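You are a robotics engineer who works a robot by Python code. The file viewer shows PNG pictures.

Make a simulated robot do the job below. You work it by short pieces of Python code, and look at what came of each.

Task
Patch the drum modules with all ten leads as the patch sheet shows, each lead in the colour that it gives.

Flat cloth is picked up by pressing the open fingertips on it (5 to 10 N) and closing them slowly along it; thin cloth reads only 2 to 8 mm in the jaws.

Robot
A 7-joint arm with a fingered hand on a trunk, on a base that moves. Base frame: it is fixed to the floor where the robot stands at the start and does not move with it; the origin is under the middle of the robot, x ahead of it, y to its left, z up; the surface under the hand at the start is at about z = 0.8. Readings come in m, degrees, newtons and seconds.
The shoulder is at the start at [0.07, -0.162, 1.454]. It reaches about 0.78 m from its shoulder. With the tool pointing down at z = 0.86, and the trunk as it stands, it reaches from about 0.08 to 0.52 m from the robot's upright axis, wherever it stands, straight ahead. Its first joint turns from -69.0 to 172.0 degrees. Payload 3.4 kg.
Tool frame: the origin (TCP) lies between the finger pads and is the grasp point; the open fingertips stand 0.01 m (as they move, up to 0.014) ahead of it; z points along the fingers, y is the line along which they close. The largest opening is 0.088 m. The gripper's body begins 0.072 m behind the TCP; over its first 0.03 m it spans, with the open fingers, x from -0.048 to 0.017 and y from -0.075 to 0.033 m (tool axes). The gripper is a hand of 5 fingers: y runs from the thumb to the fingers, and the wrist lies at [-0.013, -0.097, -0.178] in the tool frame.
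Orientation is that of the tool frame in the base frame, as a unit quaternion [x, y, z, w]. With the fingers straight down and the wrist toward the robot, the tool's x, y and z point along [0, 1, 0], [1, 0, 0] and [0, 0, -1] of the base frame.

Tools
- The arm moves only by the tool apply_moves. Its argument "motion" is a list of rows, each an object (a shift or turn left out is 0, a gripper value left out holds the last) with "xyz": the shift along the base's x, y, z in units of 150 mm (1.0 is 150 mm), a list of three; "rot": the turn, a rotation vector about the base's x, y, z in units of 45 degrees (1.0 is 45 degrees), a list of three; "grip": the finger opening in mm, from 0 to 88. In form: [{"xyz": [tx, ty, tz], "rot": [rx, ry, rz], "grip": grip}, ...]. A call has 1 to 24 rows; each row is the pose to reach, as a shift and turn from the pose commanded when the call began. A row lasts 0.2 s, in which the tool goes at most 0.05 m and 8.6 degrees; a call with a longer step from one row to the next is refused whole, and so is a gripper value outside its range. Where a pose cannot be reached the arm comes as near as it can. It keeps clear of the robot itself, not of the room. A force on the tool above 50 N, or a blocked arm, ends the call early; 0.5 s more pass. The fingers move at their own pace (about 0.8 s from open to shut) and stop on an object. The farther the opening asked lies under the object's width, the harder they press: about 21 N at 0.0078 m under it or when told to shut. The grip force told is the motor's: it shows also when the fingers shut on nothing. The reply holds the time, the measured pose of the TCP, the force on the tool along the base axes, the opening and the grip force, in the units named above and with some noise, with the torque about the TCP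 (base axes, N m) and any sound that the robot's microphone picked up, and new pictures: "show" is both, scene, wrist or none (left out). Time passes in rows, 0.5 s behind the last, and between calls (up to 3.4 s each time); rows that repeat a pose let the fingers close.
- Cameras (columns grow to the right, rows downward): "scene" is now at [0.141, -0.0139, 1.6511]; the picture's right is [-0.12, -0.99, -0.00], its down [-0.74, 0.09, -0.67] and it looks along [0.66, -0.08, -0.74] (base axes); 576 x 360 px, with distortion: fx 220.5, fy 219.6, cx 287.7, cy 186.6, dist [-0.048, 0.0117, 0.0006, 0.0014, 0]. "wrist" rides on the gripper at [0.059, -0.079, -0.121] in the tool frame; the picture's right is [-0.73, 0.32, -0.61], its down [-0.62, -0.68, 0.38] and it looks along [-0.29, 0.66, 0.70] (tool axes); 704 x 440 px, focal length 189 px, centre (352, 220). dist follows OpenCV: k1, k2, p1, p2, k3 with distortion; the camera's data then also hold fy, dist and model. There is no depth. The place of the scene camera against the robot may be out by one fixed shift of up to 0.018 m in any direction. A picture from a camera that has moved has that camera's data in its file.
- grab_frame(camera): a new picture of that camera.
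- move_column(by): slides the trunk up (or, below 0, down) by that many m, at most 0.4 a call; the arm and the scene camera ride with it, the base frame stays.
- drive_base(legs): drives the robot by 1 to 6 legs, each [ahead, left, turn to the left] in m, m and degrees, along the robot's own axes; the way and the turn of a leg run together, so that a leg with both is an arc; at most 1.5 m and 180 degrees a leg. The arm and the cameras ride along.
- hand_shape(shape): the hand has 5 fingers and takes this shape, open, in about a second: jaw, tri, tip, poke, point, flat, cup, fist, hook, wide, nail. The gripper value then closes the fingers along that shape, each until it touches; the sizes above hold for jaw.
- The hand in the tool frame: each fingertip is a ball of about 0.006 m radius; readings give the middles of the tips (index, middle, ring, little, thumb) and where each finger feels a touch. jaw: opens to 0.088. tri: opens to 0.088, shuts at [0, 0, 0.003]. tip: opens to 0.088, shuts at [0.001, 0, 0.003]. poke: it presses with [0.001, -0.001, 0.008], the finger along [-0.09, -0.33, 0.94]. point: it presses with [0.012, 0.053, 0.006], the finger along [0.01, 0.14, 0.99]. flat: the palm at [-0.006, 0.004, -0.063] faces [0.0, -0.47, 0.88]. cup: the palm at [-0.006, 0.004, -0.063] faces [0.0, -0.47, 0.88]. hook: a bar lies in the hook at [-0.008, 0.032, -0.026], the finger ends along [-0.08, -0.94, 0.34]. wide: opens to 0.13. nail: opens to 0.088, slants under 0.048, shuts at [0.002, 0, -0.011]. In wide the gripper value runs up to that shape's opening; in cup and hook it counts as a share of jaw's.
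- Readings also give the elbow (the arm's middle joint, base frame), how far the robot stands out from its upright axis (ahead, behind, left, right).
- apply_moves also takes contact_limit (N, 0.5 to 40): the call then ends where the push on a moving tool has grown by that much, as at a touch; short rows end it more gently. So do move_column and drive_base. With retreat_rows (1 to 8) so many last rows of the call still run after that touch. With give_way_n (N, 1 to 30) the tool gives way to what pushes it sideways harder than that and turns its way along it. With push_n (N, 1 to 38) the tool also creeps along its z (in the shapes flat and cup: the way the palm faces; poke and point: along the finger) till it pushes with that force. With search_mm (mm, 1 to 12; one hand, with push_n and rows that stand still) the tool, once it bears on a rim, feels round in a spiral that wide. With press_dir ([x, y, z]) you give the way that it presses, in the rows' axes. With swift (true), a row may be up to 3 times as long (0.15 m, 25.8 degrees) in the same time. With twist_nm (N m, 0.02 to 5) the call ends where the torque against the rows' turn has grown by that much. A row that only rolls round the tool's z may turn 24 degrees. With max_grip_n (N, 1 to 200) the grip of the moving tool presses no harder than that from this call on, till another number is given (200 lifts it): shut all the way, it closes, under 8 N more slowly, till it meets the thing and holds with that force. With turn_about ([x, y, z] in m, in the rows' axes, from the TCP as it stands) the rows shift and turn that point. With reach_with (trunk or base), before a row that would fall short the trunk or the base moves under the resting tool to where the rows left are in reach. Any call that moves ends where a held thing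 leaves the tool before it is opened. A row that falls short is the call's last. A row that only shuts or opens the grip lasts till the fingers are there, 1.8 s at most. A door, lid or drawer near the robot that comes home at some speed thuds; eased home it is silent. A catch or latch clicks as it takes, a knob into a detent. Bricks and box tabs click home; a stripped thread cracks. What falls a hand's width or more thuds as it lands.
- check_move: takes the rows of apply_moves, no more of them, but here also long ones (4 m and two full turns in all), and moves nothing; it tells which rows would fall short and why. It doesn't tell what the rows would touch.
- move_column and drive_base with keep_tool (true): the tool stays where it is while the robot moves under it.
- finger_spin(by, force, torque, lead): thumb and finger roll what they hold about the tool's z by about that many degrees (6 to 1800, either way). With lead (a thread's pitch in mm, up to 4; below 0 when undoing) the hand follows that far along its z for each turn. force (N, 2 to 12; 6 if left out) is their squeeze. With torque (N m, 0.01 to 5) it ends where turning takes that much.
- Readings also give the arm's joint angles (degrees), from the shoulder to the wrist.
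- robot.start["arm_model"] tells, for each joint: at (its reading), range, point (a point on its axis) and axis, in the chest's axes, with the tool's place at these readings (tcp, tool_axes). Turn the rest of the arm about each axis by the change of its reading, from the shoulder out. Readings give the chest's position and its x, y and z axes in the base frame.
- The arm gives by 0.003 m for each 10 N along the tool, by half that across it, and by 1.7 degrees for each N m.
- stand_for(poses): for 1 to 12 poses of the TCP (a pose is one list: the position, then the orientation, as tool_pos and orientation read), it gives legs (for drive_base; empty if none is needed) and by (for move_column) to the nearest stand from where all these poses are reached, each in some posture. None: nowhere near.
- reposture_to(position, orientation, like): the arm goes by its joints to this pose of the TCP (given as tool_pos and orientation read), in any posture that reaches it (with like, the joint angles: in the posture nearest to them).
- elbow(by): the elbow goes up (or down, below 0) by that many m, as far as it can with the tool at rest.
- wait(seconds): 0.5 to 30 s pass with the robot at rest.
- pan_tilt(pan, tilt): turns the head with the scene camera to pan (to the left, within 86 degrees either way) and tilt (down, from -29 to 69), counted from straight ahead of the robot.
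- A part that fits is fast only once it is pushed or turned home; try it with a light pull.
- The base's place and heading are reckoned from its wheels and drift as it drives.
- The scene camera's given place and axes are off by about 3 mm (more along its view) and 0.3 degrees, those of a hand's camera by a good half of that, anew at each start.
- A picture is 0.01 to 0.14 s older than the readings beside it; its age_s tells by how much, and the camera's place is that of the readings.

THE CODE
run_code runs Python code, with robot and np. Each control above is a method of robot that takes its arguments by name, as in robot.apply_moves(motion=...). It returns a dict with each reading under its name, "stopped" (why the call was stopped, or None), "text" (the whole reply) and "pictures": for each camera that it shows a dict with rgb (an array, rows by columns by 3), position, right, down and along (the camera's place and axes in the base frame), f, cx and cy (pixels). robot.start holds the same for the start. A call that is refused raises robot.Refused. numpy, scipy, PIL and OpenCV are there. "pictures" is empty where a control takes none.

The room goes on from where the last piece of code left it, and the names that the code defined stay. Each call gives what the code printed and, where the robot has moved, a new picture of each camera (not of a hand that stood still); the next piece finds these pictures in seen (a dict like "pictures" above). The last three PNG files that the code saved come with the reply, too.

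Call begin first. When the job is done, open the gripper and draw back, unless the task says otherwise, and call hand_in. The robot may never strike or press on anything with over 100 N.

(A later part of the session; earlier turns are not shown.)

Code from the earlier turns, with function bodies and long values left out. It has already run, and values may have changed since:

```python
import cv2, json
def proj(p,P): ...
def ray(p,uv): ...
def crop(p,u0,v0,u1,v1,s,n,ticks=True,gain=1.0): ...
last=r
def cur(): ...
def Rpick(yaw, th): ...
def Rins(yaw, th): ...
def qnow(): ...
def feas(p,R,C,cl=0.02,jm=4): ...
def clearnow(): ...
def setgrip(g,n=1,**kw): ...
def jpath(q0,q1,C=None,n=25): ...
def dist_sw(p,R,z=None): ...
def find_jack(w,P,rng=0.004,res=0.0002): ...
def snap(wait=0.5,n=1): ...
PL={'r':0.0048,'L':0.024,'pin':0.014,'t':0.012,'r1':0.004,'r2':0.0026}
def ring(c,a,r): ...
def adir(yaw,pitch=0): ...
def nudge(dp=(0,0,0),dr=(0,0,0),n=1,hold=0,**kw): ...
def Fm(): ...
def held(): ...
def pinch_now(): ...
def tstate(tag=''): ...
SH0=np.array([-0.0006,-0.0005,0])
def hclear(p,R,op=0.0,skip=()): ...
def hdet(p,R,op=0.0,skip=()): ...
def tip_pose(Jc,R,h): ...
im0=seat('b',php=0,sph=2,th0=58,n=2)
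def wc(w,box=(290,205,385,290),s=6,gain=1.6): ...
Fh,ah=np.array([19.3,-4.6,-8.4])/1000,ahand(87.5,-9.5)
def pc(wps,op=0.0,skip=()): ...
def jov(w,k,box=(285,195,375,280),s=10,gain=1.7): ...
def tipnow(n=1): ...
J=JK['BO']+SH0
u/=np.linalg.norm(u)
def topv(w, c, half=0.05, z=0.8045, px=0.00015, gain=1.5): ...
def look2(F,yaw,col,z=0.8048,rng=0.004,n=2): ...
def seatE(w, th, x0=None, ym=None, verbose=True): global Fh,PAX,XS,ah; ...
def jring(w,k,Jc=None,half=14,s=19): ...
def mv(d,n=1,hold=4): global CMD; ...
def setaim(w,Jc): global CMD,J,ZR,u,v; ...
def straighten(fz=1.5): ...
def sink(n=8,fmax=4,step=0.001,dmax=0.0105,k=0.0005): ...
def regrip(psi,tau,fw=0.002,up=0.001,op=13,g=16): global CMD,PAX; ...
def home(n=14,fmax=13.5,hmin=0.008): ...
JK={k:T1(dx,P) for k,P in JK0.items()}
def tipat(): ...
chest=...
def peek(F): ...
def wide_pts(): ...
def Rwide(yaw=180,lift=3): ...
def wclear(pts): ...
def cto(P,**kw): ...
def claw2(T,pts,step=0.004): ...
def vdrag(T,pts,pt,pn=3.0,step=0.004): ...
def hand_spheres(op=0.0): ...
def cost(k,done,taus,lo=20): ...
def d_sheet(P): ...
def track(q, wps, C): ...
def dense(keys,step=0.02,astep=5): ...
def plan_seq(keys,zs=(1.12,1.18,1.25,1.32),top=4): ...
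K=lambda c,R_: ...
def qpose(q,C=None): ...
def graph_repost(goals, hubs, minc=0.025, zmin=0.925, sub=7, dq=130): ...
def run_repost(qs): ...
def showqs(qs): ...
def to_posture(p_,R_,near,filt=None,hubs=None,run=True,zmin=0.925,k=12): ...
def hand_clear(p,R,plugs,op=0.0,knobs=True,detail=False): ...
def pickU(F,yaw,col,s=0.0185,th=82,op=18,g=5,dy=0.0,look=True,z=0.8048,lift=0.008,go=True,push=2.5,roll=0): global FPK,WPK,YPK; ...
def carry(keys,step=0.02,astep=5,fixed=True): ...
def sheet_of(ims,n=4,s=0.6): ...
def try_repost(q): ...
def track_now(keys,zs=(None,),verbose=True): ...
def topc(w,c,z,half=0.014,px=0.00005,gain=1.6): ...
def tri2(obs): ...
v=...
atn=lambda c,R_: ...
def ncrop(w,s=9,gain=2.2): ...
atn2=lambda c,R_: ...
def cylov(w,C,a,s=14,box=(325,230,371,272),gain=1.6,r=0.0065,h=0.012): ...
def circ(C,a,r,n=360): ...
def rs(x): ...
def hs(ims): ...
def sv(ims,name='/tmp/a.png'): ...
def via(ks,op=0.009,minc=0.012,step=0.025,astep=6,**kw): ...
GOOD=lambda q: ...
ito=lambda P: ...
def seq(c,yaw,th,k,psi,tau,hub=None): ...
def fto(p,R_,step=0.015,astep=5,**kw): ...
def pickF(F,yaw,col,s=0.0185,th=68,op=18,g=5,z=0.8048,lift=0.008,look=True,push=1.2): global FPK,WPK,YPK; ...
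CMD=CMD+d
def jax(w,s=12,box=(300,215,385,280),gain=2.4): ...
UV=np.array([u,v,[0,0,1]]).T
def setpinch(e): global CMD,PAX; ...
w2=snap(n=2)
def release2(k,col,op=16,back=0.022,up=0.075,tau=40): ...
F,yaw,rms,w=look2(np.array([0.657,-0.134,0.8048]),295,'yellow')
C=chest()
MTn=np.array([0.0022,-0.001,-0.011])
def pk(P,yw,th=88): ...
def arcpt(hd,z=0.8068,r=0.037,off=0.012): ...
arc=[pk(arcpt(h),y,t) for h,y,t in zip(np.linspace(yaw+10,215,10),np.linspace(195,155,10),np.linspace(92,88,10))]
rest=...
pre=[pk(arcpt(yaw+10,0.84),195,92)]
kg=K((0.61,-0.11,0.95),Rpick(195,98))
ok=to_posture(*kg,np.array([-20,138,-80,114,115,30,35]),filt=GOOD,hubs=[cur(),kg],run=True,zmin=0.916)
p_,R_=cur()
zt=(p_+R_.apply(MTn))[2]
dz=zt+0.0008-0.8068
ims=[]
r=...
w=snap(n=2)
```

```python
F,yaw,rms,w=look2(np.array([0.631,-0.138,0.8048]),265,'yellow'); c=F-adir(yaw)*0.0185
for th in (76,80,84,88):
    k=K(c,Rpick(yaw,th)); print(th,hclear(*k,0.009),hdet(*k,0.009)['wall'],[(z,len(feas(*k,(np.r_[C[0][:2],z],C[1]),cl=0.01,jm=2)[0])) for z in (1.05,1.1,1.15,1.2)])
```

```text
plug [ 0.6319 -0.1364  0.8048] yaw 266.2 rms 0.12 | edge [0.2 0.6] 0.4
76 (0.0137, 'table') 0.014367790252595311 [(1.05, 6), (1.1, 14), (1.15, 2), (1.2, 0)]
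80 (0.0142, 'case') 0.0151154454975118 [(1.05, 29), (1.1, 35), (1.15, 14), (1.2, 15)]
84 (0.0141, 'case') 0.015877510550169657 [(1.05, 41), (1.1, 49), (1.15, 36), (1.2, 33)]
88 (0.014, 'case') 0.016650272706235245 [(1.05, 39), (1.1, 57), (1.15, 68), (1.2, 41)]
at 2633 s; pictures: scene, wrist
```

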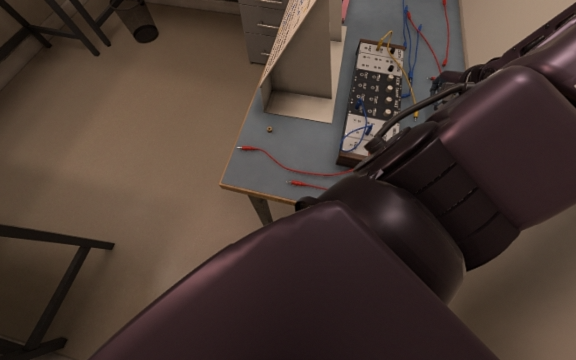

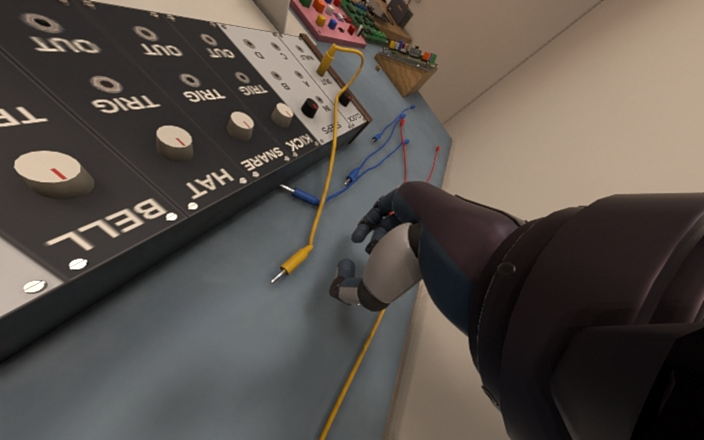

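```python
TH=80; k_='IN'; PSI_,TAU=95,70
app=[K((0.625,-0.115,0.87),Rpick(230,88)),K(c+[0,0.012,0.04],Rpick(yaw,TH)),K(c+[0,0.012,0.018],Rpick(yaw,TH)),K(c,Rpick(yaw,TH))]
ks=[(c+[-0.005,0.005,0.09],Rpick(yaw,TH+10)),((0.58,-0.06,0.95),Rins(90,30)),(JK[k_]+[0,0,0.08],Rins(PSI_,TAU-10))]
allk=app+[K(*k) for k in ks]+[K(JK[k_]+[0,0,0.022],Rins(PSI_,TAU))]
print([(round(a*1000),b) for a,b in pc(allk,0.009)]); track_now(allk,(None,1.1,1.16))
```

```text
[(31, 'case'), (15, 'wall'), (14, 'case'), (14, 'case'), (13, 'case'), (26, 'wall'), (54, 'CLK'), (12, 'case')]
  z None n 44/44 margin 6@18 clear 0.017@16 [ 106.  111. -138.   82.   47.   22.  -43.]
  z 1.1 n 44/44 margin 4@17 clear 0.017@16 [  66.  106. -112.   86.   73.   31.  -55.]
  z 1.16 n 44/44 margin 5@19 clear 0.017@16 [ 34.  95. -99.  77.  88.  48. -60.]
at 2633 s; pictures: none, as the robot has not moved
```

```python
for k in app[:2]: fto(*k,step=0.015)
print(last['joint angles'],clearnow())
ok=pickF(F,yaw,'yellow',th=TH); print(ok,last['joint angles'],clearnow())
if ok:
    XS=(19,-9.5,-5); w=snap(n=3); sv([seatE(w,TH),IML])
else: sv([IML])
```

```text
[-5.1, 100.3, -72.2, 51.6, 17.6, 74.1, 59.4] 0.017411906253053153
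  plug [ 0.633  -0.1373  0.8048] yaw 265.2 rms 0.11 | edge [-0.1 -0.5] 0.5
  down 0.0  shut -1.2 w 4.9 f 4.9 Fz 0.7 sep 17.2 I[ 2.4  5.6 -9.7] T[  1.7 -11.4 -12.4] t0[ 0.6 -3.  -0.6] t4[0.8 4.  2.2]
  lift w 4.2 f 4.7 Fz -0.4 sep 18.6 I[  4.1   6.3 -10.3] T[  2.2 -12.1 -11.9] t0[-1.4 -4.9  1.1] t4[-0.4  5.   1.4]
True [-6.2, 97.2, -74.2, 52.5, 20.4, 71.2, 56.4] 0.013164047729670544
  seat front [19.1 -4.7 -7.1] z -10.0 phi -6.0 ym -2.9 tip [32.8 -6.1 -4.7] n 40 rms 1.04
at 2647 s; pictures: scene, wrist, a.png
```

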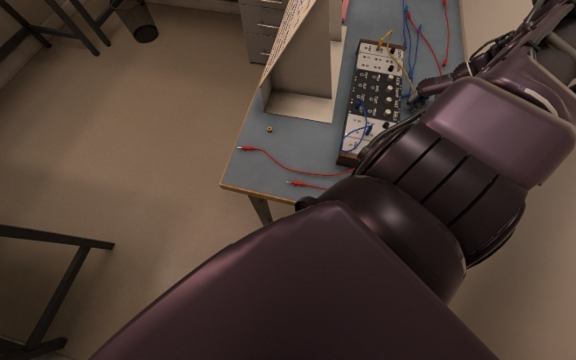

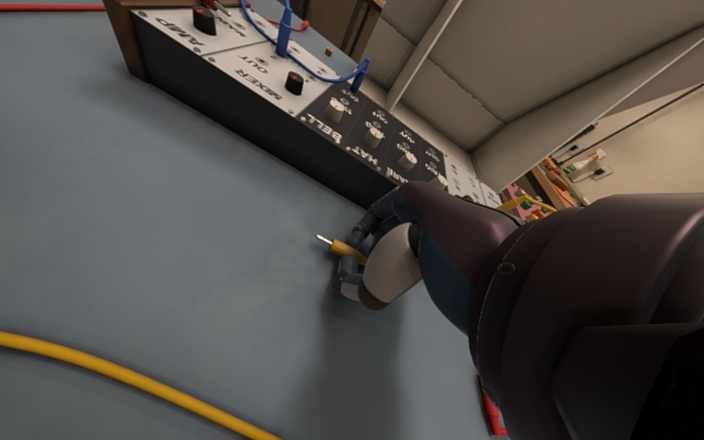

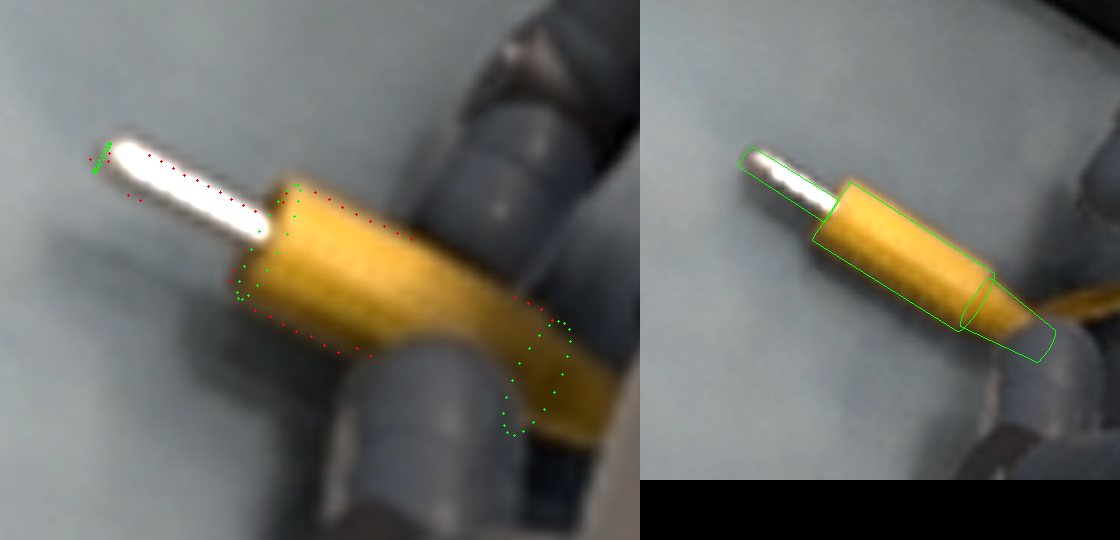

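```python
c=pinch_now()
ks=[(c+[-0.005,0.005,0.085],Rpick(YPK,TH+10)),((0.585,-0.03,0.96),Rins(90,25)),((0.56,0.09,0.96),Rins(92,35)),((0.53,0.16,0.93),Rins(95,45)),((0.525,0.06,0.945),Rins(95,50)),(JK[k_]+[0,0,0.075],Rins(PSI_,TAU-8))]
allk=[K(*k) for k in ks]+[K(JK[k_]+[0,0,0.022],Rins(PSI_,TAU))]
print([(round(a*1000),b) for a,b in pc(allk,0.003)],[round(dist_sw(*k),3) for k in allk]); o=track_now(allk)
```

```text
[(12, 'wall'), (22, 'wall'), (67, 'wall'), (88, 'CLK'), (58, 'CLK'), (48, 'CLK'), (12, 'case')] [np.float64(0.495), np.float64(0.489), np.float64(0.572), np.float64(0.617), np.float64(0.51), np.float64(0.454), np.float64(0.469)]
  z None n 21/37 margin -99@20 clear -1.000@20 [-66. 104.   1.  19.  25.  66.  45.]
at 2647 s; pictures: none, as the robot has not moved
```

```python
ks=[(c+[-0.008,0.005,0.085],Rpick(YPK,TH+8)),((0.58,-0.03,0.96),Rins(90,28)),((0.56,0.07,0.96),Rins(92,50)),((0.535,0.125,0.94),Rins(95,64)),((0.526,0.05,0.945),Rins(95,62)),(JK[k_]+[0,0,0.075],Rins(PSI_,TAU-5))]
allk=[K(*k) for k in ks]+[K(JK[k_]+[0,0,0.022],Rins(PSI_,TAU))]
print([(round(a*1000),b) for a,b in pc(allk,0.003)],[round(dist_sw(*k),3) for k in allk]); o=track_now(allk)
def hoverat(k,R_,h=0.02):
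    t=tip_pose(JK[k]+SH0,R_,h); t=t if isinstance(t,tuple) else (t,R_); fto(*t,hold=2); return snap(n=3)
if o[0][0]>2 and o[0][1]>0.008:
    ims=[]; ok=carry(ks)
    if ok:
        R=Rins(PSI_,TAU); w=hoverat(k_,R); tstate(); im=seatE(w,TH); sv([im,jov(w,k_,box=(270,200,370,275),s=7)]); print(last['joint angles'],clearnow(),tipnow()-JK[k_])
    sheet_of(ims)
```

```text
[(12, 'wall'), (25, 'wall'), (72, 'wall'), (70, 'CLK'), (57, 'CLK'), (50, 'CLK'), (12, 'case')] [np.float64(0.499), np.float64(0.48), np.float64(0.522), np.float64(0.557), np.float64(0.485), np.float64(0.452), np.float64(0.469)]
  z None n 33/33 margin 9@0 clear 0.013@0 [  63.  102. -117.   82.   79.   38.  -59.]
   [ 0.628 -0.117  0.897] w 4.2 f 5.8 [-2.2, 114.9, -80.6, 71.1, 28.8, 65.5, 48.3]
   [ 0.58 -0.03  0.96] w 4.2 f 4.8 [8.4, 121.8, -72.6, 79.4, 32.1, 44.0, 31.2]
   [0.56 0.07 0.96] w 4.2 f 5.0 [14.5, 106.3, -63.3, 61.3, 29.7, 37.2, 16.6]
   [0.535 0.125 0.94 ] w 3.9 f 5.4 [18.3, 88.9, -47.9, 42.8, 14.7, 37.6, 8.7]
   [0.526 0.05  0.945] w 3.8 f 4.9 [21.4, 107.0, -71.4, 76.4, 59.9, 31.5, -23.9]
   [0.527 0.009 0.92 ] w 3.8 f 4.7 [30.3, 109.4, -85.7, 88.7, 79.4, 35.5, -49.4]
 w 3.8 f 4.8 Fz -0.3 sep 17.0 I[  4.1   6.3 -10.3] T[  1.8 -10.5 -10.9] t0[-1.  -4.2  1.4] t4[0.1 3.  1.3]
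  seat front [19.3 -3.7 -5.1] z -8.0 phi -5.2 ym -2.1 tip [33.  -4.9 -2.6] n 47 rms 0.78
[32.6, 104.0, -89.9, 86.0, 85.7, 40.5, -59.2] 0.06250000000000006 [-0.0045  0.0016  0.0208]
at 2663 s; pictures: scene, wrist, a.png, o.png
```

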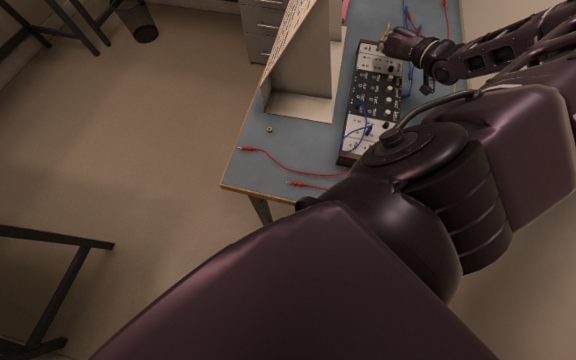

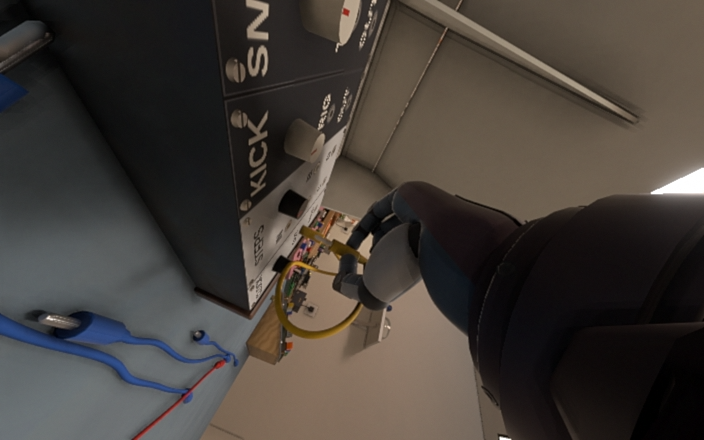

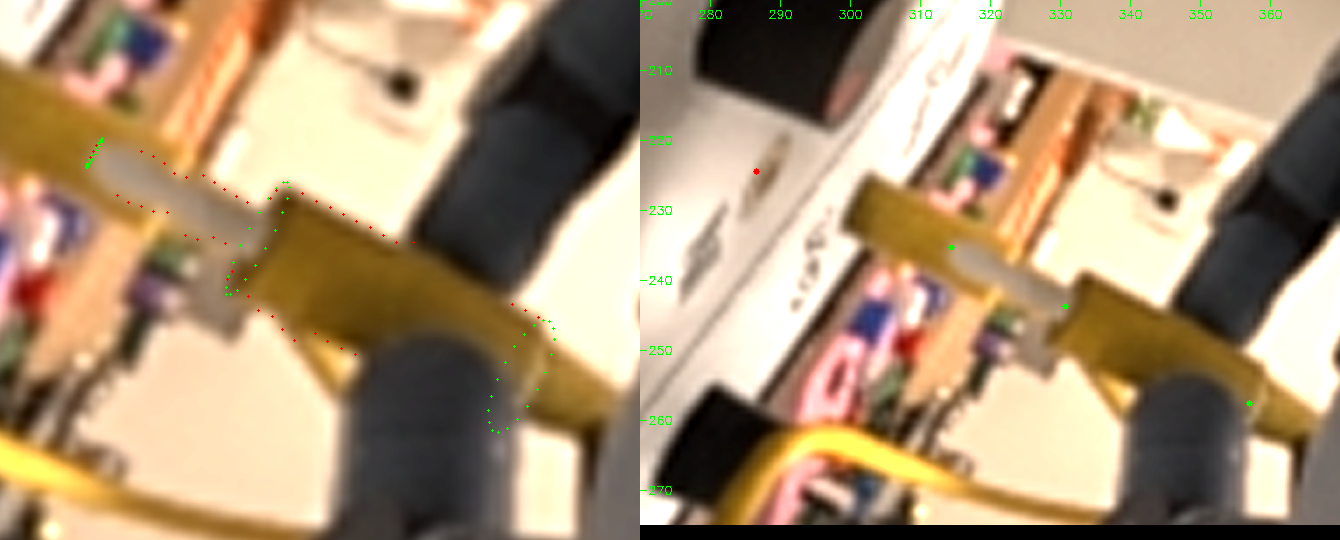

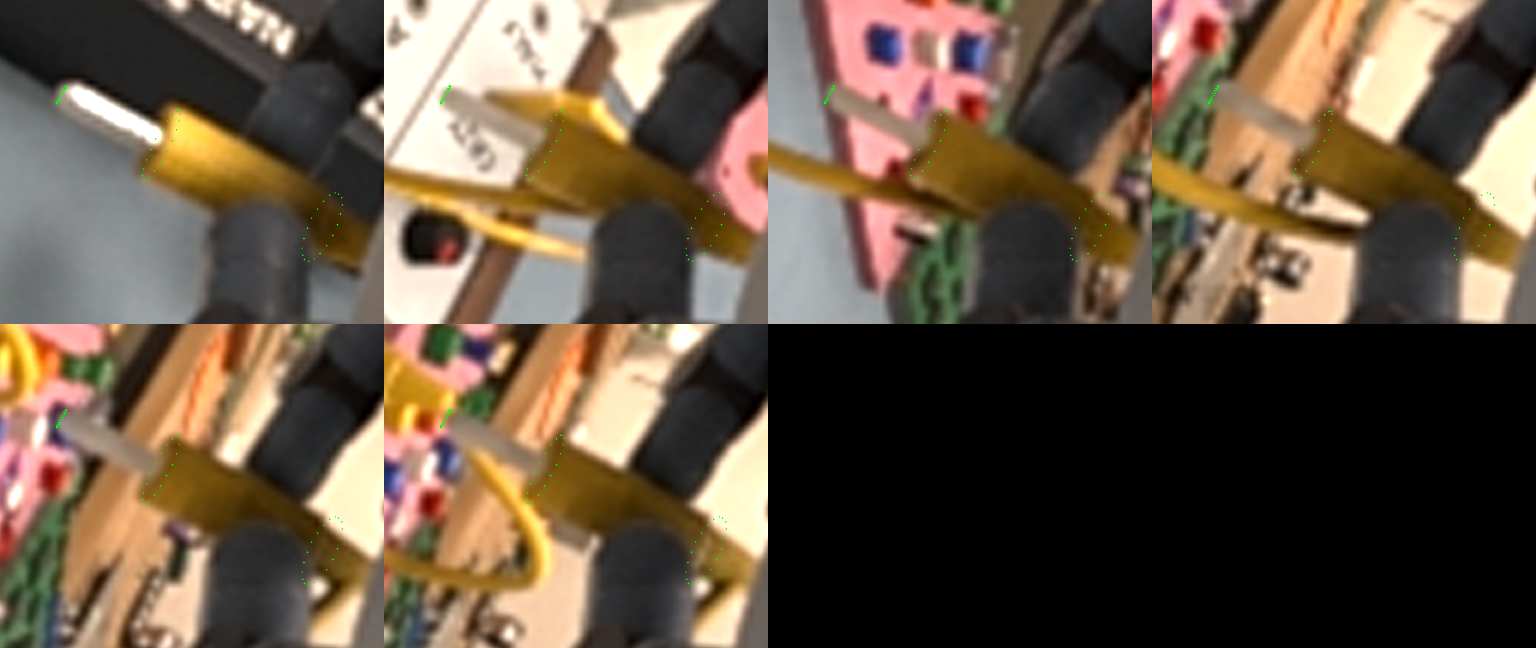

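```python
def aim2(w,k,px=None):
    P=JK[k]+SH0
    if px is None:
        f=find_jack(w,P); px=f[0]; print('  jack px',np.round(px,1),'q %.2f'%f[1],'model',np.round(proj(w,P)[0],1))
    d=np.ravel(ray(w,np.array(px,float))); d/=np.linalg.norm(d); Jc=w['position']+d*((P-w['position'])@d); setaim(w,Jc)
    global UV; UV=np.array([u,v,[0,0,1]]).T; print('  J shift',np.round((Jc-P)@UV*1000,1),'tip',np.round(CMD@UV*1000,1),'axis',np.round(cur()[1].apply(ah)@UV,2))
def probe1(o=(0,0),fc=0.6,lim=-0.0027):
    if CMD[2]<0.002: mv([0,0,0.0025-CMD[2]],hold=1)
    mv(np.r_[((u*o[0]+v*o[1])/1000-CMD)[:2],0] if CMD[2]<0.005 else (u*o[0]+v*o[1])/1000+[0,0,0.004]-CMD,hold=1); mv([0,0,0.0012-CMD[2]])
    while Fm()[2]<fc and CMD[2]>lim: mv([0,0,-0.0005])
    f=Fm(); z=CMD[2]+max(f[2]-fc,0)/1400; print('  ',o,'z %.1f'%(z*1000),'F',np.round(f@UV,1),'w %.1f'%(last['grip_width']*1000),'read',np.round((tipnow()-J)@UV*1000,1)); return z
aim2(w,k_); im0=jring(w,k_,J); z=probe1(); w2=snap(n=3); sv([im0,jax(w2,9,gain=2.0)])
```

```text
Traceback (most recent call last):
  File "code373", line 12, in <module>
    aim2(w,k_); im0=jring(w,k_,J); z=probe1(); w2=snap(n=3); sv([im0,jax(w2,9,gain=2.0)])
    ~~~~^^^^^^
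  File "code373", line 4, in aim2
    f=find_jack(w,P); px=f[0]; print('  jack px',np.round(px,1),'q %.2f'%f[1],'model',np.round(proj(w,P)[0],1))
                         ~^^^
TypeError: 'NoneType' object is not subscriptable
at 2663 s; pictures: none, as the robot has not moved
```

```python
sv([jring(w,k_,half=10,s=30)]); print(proj(w,JK[k_]+SH0))
```

```text
[[286.6992 224.551 ]]
at 2663 s; pictures: a.png
```

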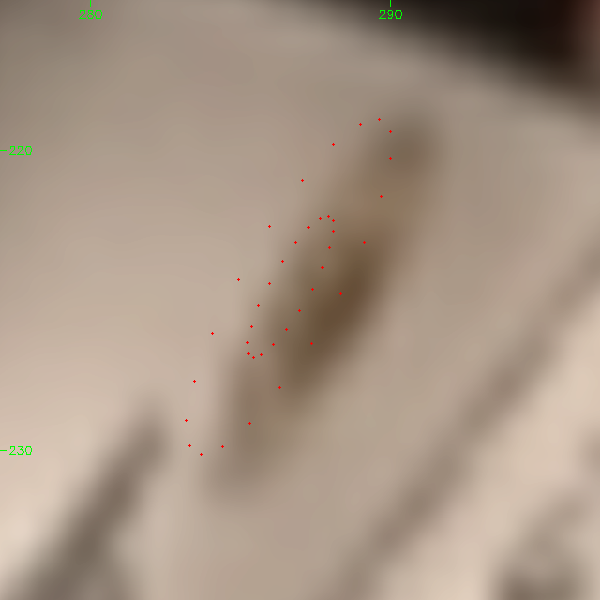

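```python
aim2(w,k_,(287.9,224.95)); z=probe1(); w2=snap(n=3); sv([jax(w2,12,gain=2.0)])
```

```text
J shift [0.2 0.1 0.8] tip [ 3.8  1.8 20. ] axis [-0.19  0.02 -0.98]
   (0, 0) z -0.2 F [0.4 0.4 0.8] w 3.8 read [-1.6 -0.6 -2.4]
at 2669 s; pictures: scene, wrist, a.png
```

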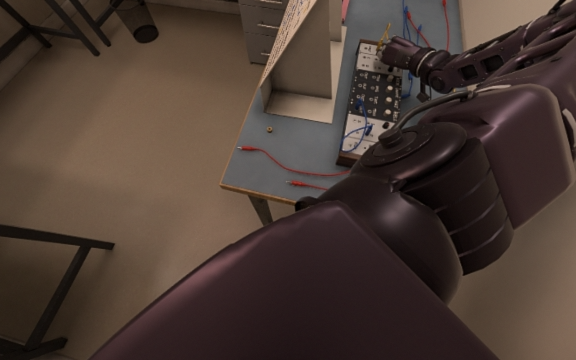

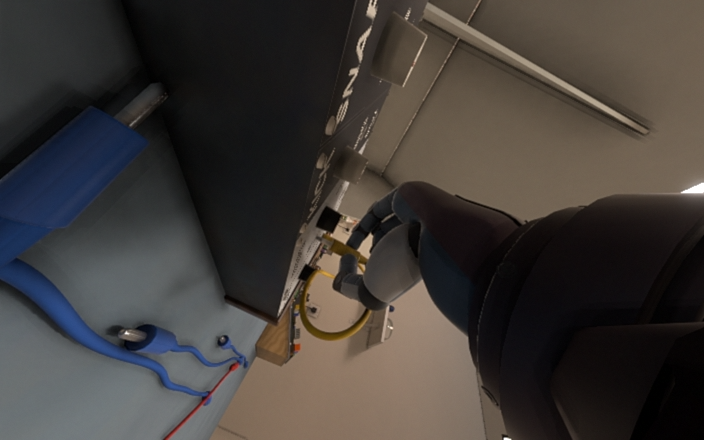

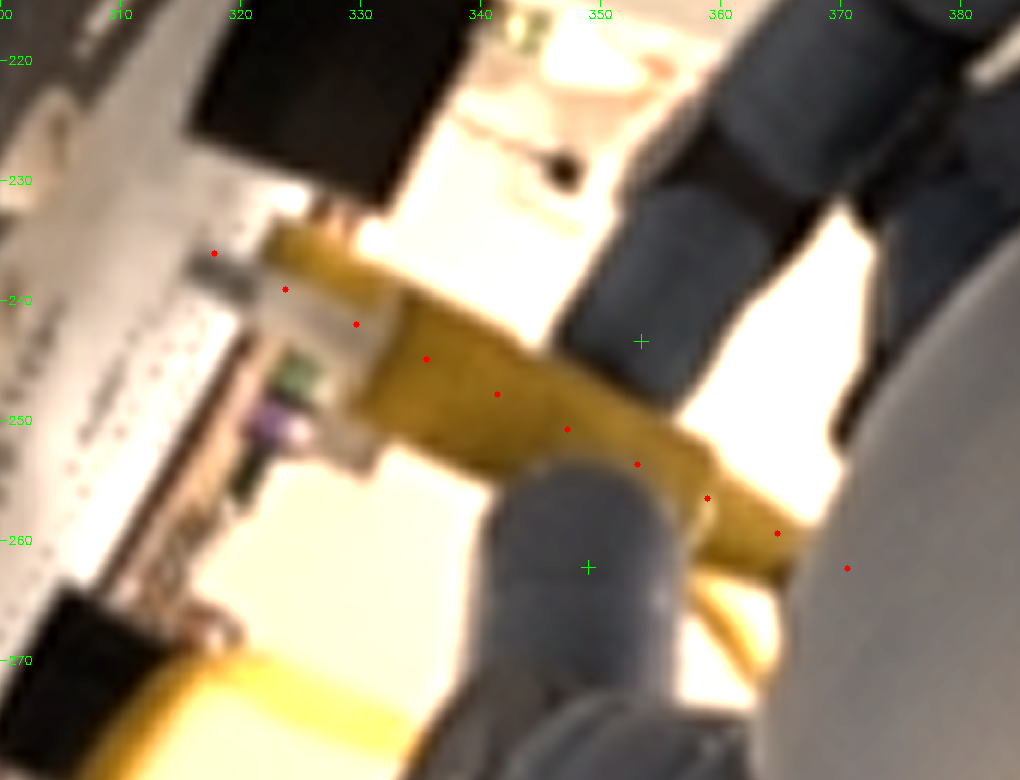

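```python
mv([0,0,0.007],hold=3); w=snap(n=4); tip0=Fh+ah*PL['pin']; im=seatE(w,TH); print('tip change',np.round(cur()[1].apply(Fh+ah*PL['pin']-tip0)@UV*1000,1))
def tview(w,box=(298,220,338,252),s=22,gain=1.7):
    im=crop(w,*box,s,None,gain=gain,ticks=True); p,R_=w['tool']; T=p+R_.apply(Fh+ah*PL['pin'])
    for h in np.arange(0,0.012,0.002):
        q=((proj(w,T-[0,0,h])[0]-box[:2])*s).astype(int); cv2.circle(im,tuple(q),3,(0,255,0),-1)
    for q in ((proj(w,ring(J,np.array([0,0,1.]),0.0055))-box[:2])*s).astype(int): cv2.circle(im,tuple(q),1,(255,0,0),-1)
    return im
sv([im,tview(w)])
```

```text
seat front [19.5 -3.6 -5.1] z -8.1 phi -4.8 ym -2.1 tip [33.3 -4.7 -2.7] n 48 rms 0.75
tip change [ 0.   0.2 -0.2]
at 2671 s; pictures: scene, wrist, a.png
```

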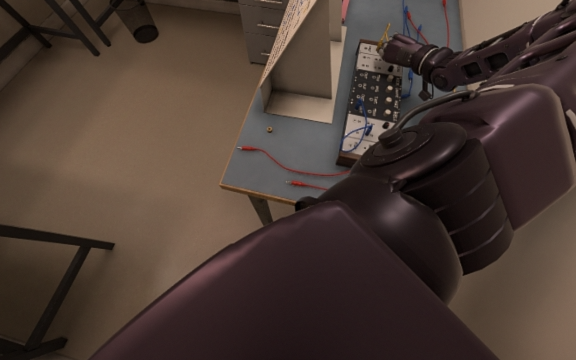

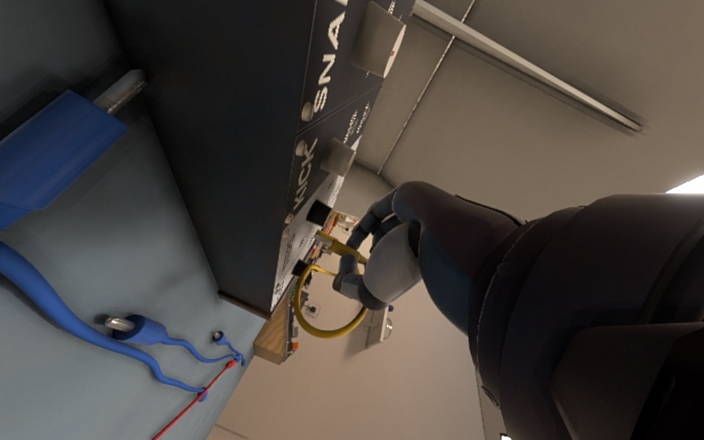

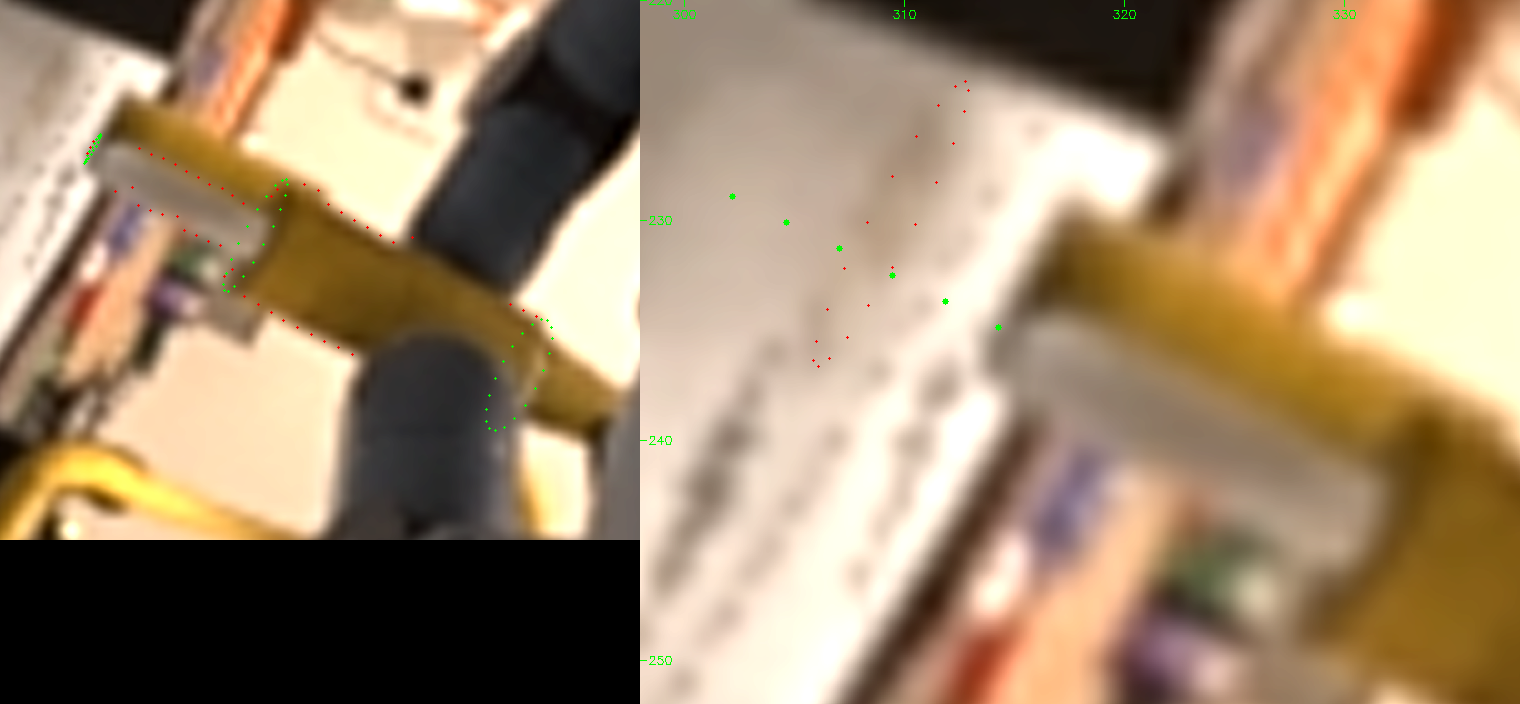

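```python
CMD=CMD-v*0.0017; z=probe1()
if z>-0.0011: z=probe1((1.7,0))
if z>-0.0011: z=probe1((-1.7,0))
w2=snap(n=3); sv([jax(w2,12,gain=2.0)])
```

```text
(0, 0) z -1.7 F [ 0.5 -0.2  0.7] w 3.8 read [-1.1  0.9 -2.4]
at 2680 s; pictures: scene, wrist, a.png
```

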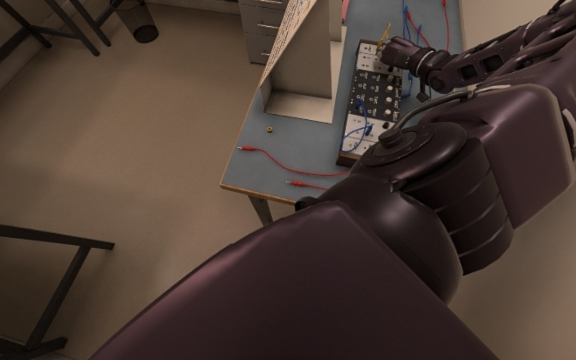

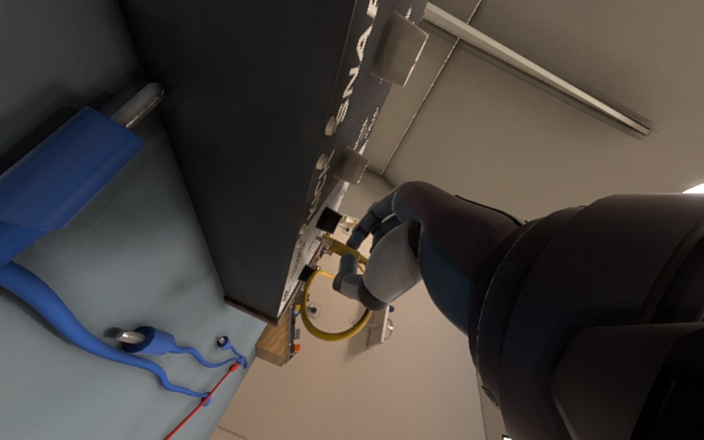

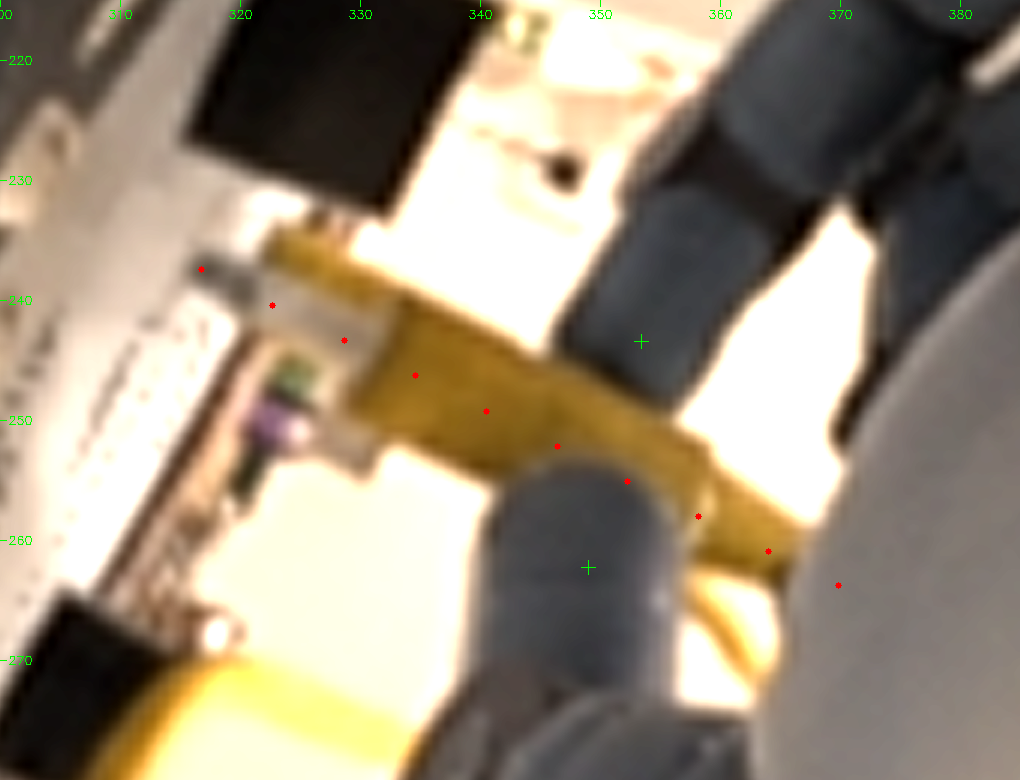

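```python
ok=straighten(); w2=snap(n=2); tstate()
if ok: sink(2,fmax=3.0)
w3=snap(n=2); tstate(); sv([jax(x,9,gain=2.0) for x in (w2,w3)])
```

```text
str pinch cmd 4.6 -0.6 h 28.5 read 3.4 1.1 27.4 | F 0.2 0.1 1.0 w 3.8 g 5 
  str pinch cmd 3.2 -0.4 h 28.5 read 2.6 0.2 27.5 | F 0.2 -0.1 1.2 w 3.8 g 5 
  str pinch cmd 1.8 -0.2 h 28.5 read 0.7 0.6 27.2 | F 0.4 0.3 0.0 w 3.7 g 5 
  str pinch cmd 0.4 -0.0 h 28.0 read -0.4 1.7 28.4 | F 0.5 0.2 -0.1 w 3.7 g 5 
  str pinch cmd 0.0 0.0 h 27.5 read -1.1 2.8 27.4 | F 0.8 0.2 0.3 w 3.7 g 5 
 w 3.7 f 5.5 Fz 0.6 sep 17.0 I[  4.1   6.3 -10.3] T[  1.8 -10.5 -10.9] t0[-1.4 -4.3  1.4] t4[-0.2  3.7  1.1]
   pinch cmd 0.0 0.0 h 26.5 read -1.5 2.1 24.8 | F 0.2 0.3 1.9 w 3.7 g 5 
   pinch cmd 0.0 0.0 h 25.5 read -1.2 1.5 25.1 | F 0.3 0.2 2.4 w 3.7 g 5 
 w 3.7 f 5.3 Fz 2.5 sep 17.0 I[  4.1   6.3 -10.3] T[  1.8 -10.5 -10.9] t0[-1.4 -4.6  2. ] t4[0.1 3.8 1.1]
at 2688 s; pictures: scene, wrist, a.png
```

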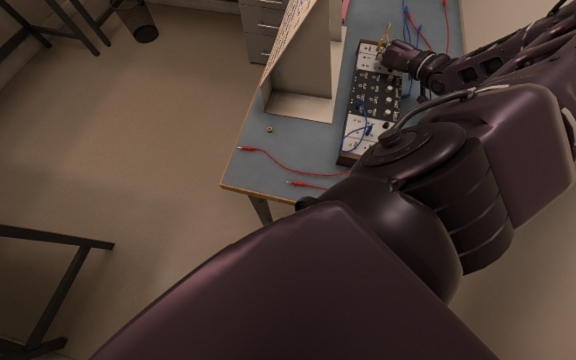

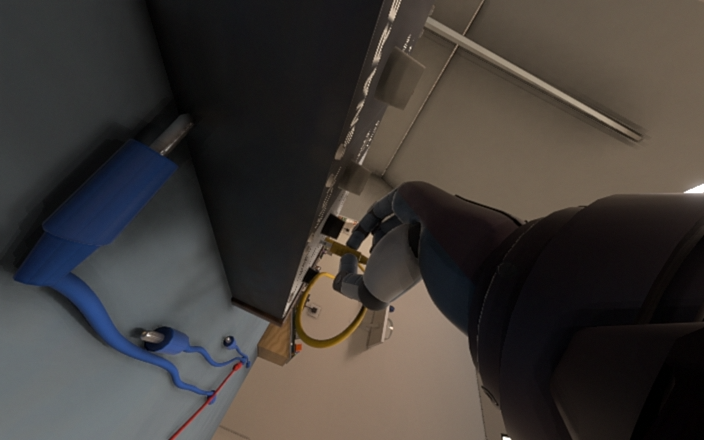

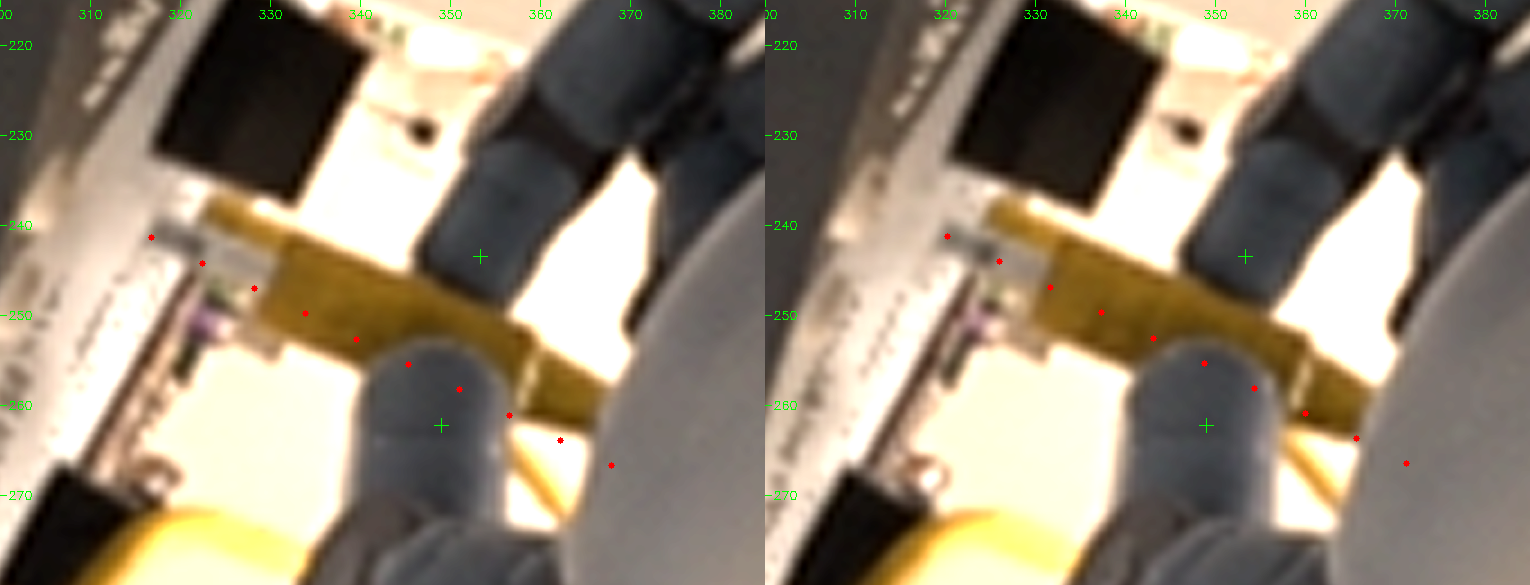

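```python
CMD=CMD+v*0.0012; straighten(); sink(1,fmax=3.2)
print(hdet(*K(JK[k_]+[0,0,0.016],Rins(100,55)),0.004,skip=(k_,)))
regrip(98,56,up=0.0025); w2=snap(n=2); im=jax(w2,9,gain=2.0)
T=np.array(last['touch'] if 'touch' in last else 0,dtype=object); 
if held() and last['grip_width']>0.003:
    ok=home(); print(ok)
w3=snap(n=2); tstate(); sv([im,jax(w3,9,gain=2.0)])
```

```text
str pinch cmd 0.0 0.0 h 25.5 read -1.4 0.3 24.0 | F 0.4 0.5 2.0 w 3.7 g 5 
   pinch cmd 0.2 0.3 h 24.5 read -1.1 1.3 23.8 | F 0.3 0.5 3.0 w 3.7 g 5 
{'BO': np.float64(0.1393563461655991), 'M2': np.float64(0.1801366181255163), 'CLK': np.float64(0.036320433444163885), 'knob': np.float64(0.023173858752529527), 'case': np.float64(0.009913595536213298), 'sheet': np.float64(0.10540317597902765), 'wall': np.float64(0.10268696865663822), 'nut': np.float64(0.3406182435021925), 'tips': np.float64(0.009657593879387076), 'table': np.float64(0.054957593879387034)}
  regrip w 4.0 f 10.4 Fz 0.6 sep 16.9 I[  4.9   6.7 -10.2] T[  1.6  -9.8 -12. ] t0[ 0.3 -2.6  3. ] t4[0.3 4.4 3. ]
   pinch cmd 0.4 0.6 h 27.0 read -2.4 0.1 26.2 | F 0.1 0.9 2.4 w 2.4 g 16 
   pinch cmd 0.6 0.9 h 25.5 read -1.0 0.6 25.1 | F -0.1 -0.3 3.5 w 2.2 g 16 
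   pinch cmd 0.6 0.9 h 24.0 read -1.9 0.8 22.9 | F 0.2 -0.6 3.3 w 2.4 g 16 
   pinch cmd 0.6 0.9 h 22.5 read -1.9 0.9 22.6 | F -0.9 -1.0 5.4 w 2.4 g 16 
   pinch cmd 0.2 0.4 h 21.5 read -2.0 0.1 21.7 | F -0.4 -0.2 6.3 w 2.4 g 16 
   pinch cmd 0.2 0.4 h 20.5 read -2.2 0.0 21.4 | F 0.1 0.3 7.3 w 2.4 g 16 
   pinch cmd 0.1 0.5 h 19.5 read -2.2 -0.7 21.3 | F -0.2 -0.5 8.7 w 2.3 g 15 
   pinch cmd -0.0 0.4 h 18.6 read -2.2 -0.7 21.3 | F 0.0 -0.1 8.8 w 2.3 g 16 
   pinch cmd -0.0 0.4 h 17.6 read -2.0 -0.9 21.0 | F -0.8 0.3 9.9 w 2.4 g 16 
   pinch cmd -0.3 0.5 h 16.6 read -1.6 1.5 19.6 | F -0.4 -0.1 10.3 w 2.4 g 16 
   pinch cmd -0.4 0.5 h 15.6 read -2.5 0.7 19.3 | F -0.8 -0.3 11.2 w 2.6 g 16 
   pinch cmd -0.5 0.2 h 14.6 read -2.8 1.8 19.6 | F 0.0 -0.2 11.0 w 2.6 g 16 
   pinch cmd -0.5 0.2 h 13.6 read -2.9 0.1 17.0 | F -0.5 -0.2 11.0 w 2.6 g 16 
   pinch cmd -0.4 0.3 h 12.5 read -3.0 -0.0 13.6 | F -1.5 0.9 9.0 w 2.6 g 16 ['heard: snap']
True
 w 2.6 f 16.7 Fz 8.5 sep 16.7 I[  2.8   7.2 -10.4] T[ -0.6  -9.1 -12.1] t0[-0.6 -3.4  3.6] t4[-0.7  4.1  3.2]
at 2710 s; pictures: scene, wrist, a.png
```

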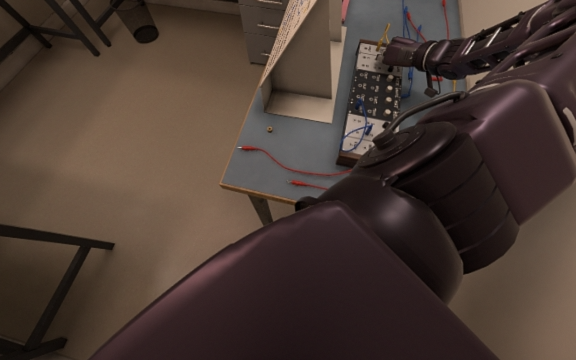

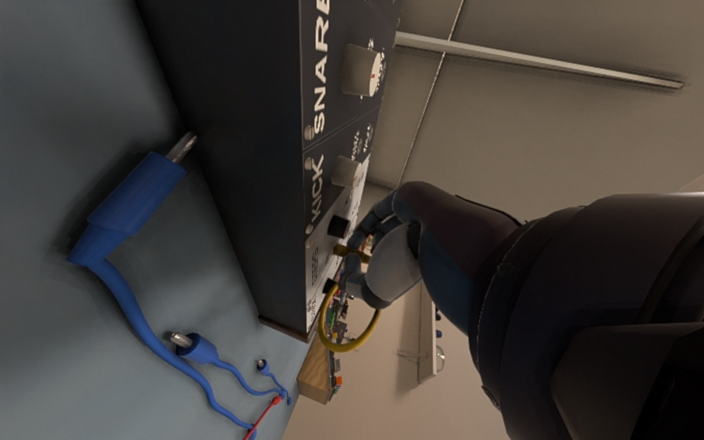

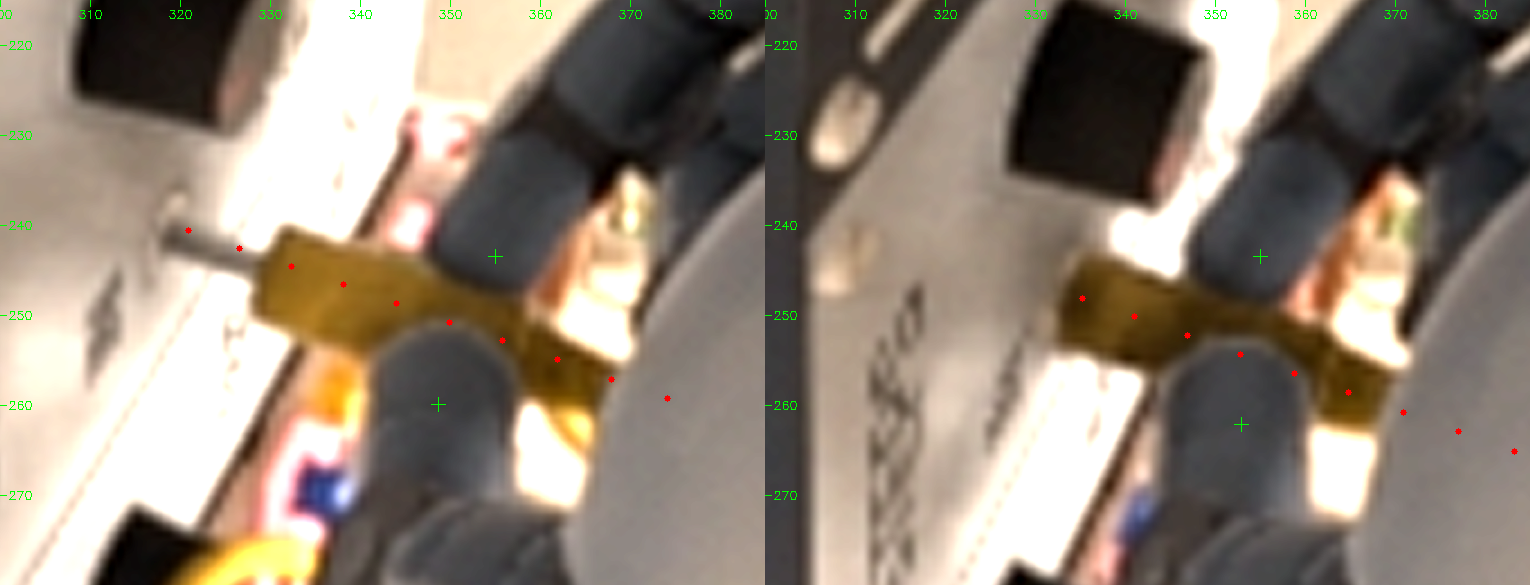

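```python
release2('IN','yellow'); w=snap(n=2); print(last['joint angles'])
k=K((0.60,0.0,0.97),Rpick(230,110)); print(pc([k],0.009)); o=track_now([k])
if o[0][0]>2 and o[0][1]>0.01: fto(*k,step=0.02,hold=1)
w=snap(n=2); sv([topv(w,(0.6,0.06),half=0.16,px=0.00035)])
```

```text
released None None [-0.2  0.7  0.9] [4.0, 120.5, -67.1, 84.1, 46.0, 40.5, 7.8]
[4.1, 120.4, -67.1, 84.1, 46.1, 40.4, 7.7]
[(0.0734, 'IN')]
  z None n 12/12 margin 19@11 clear 0.090@6 [-11. 128. -67.  81.  56.  27.  54.]
at 2720 s; pictures: scene, wrist, a.png
```

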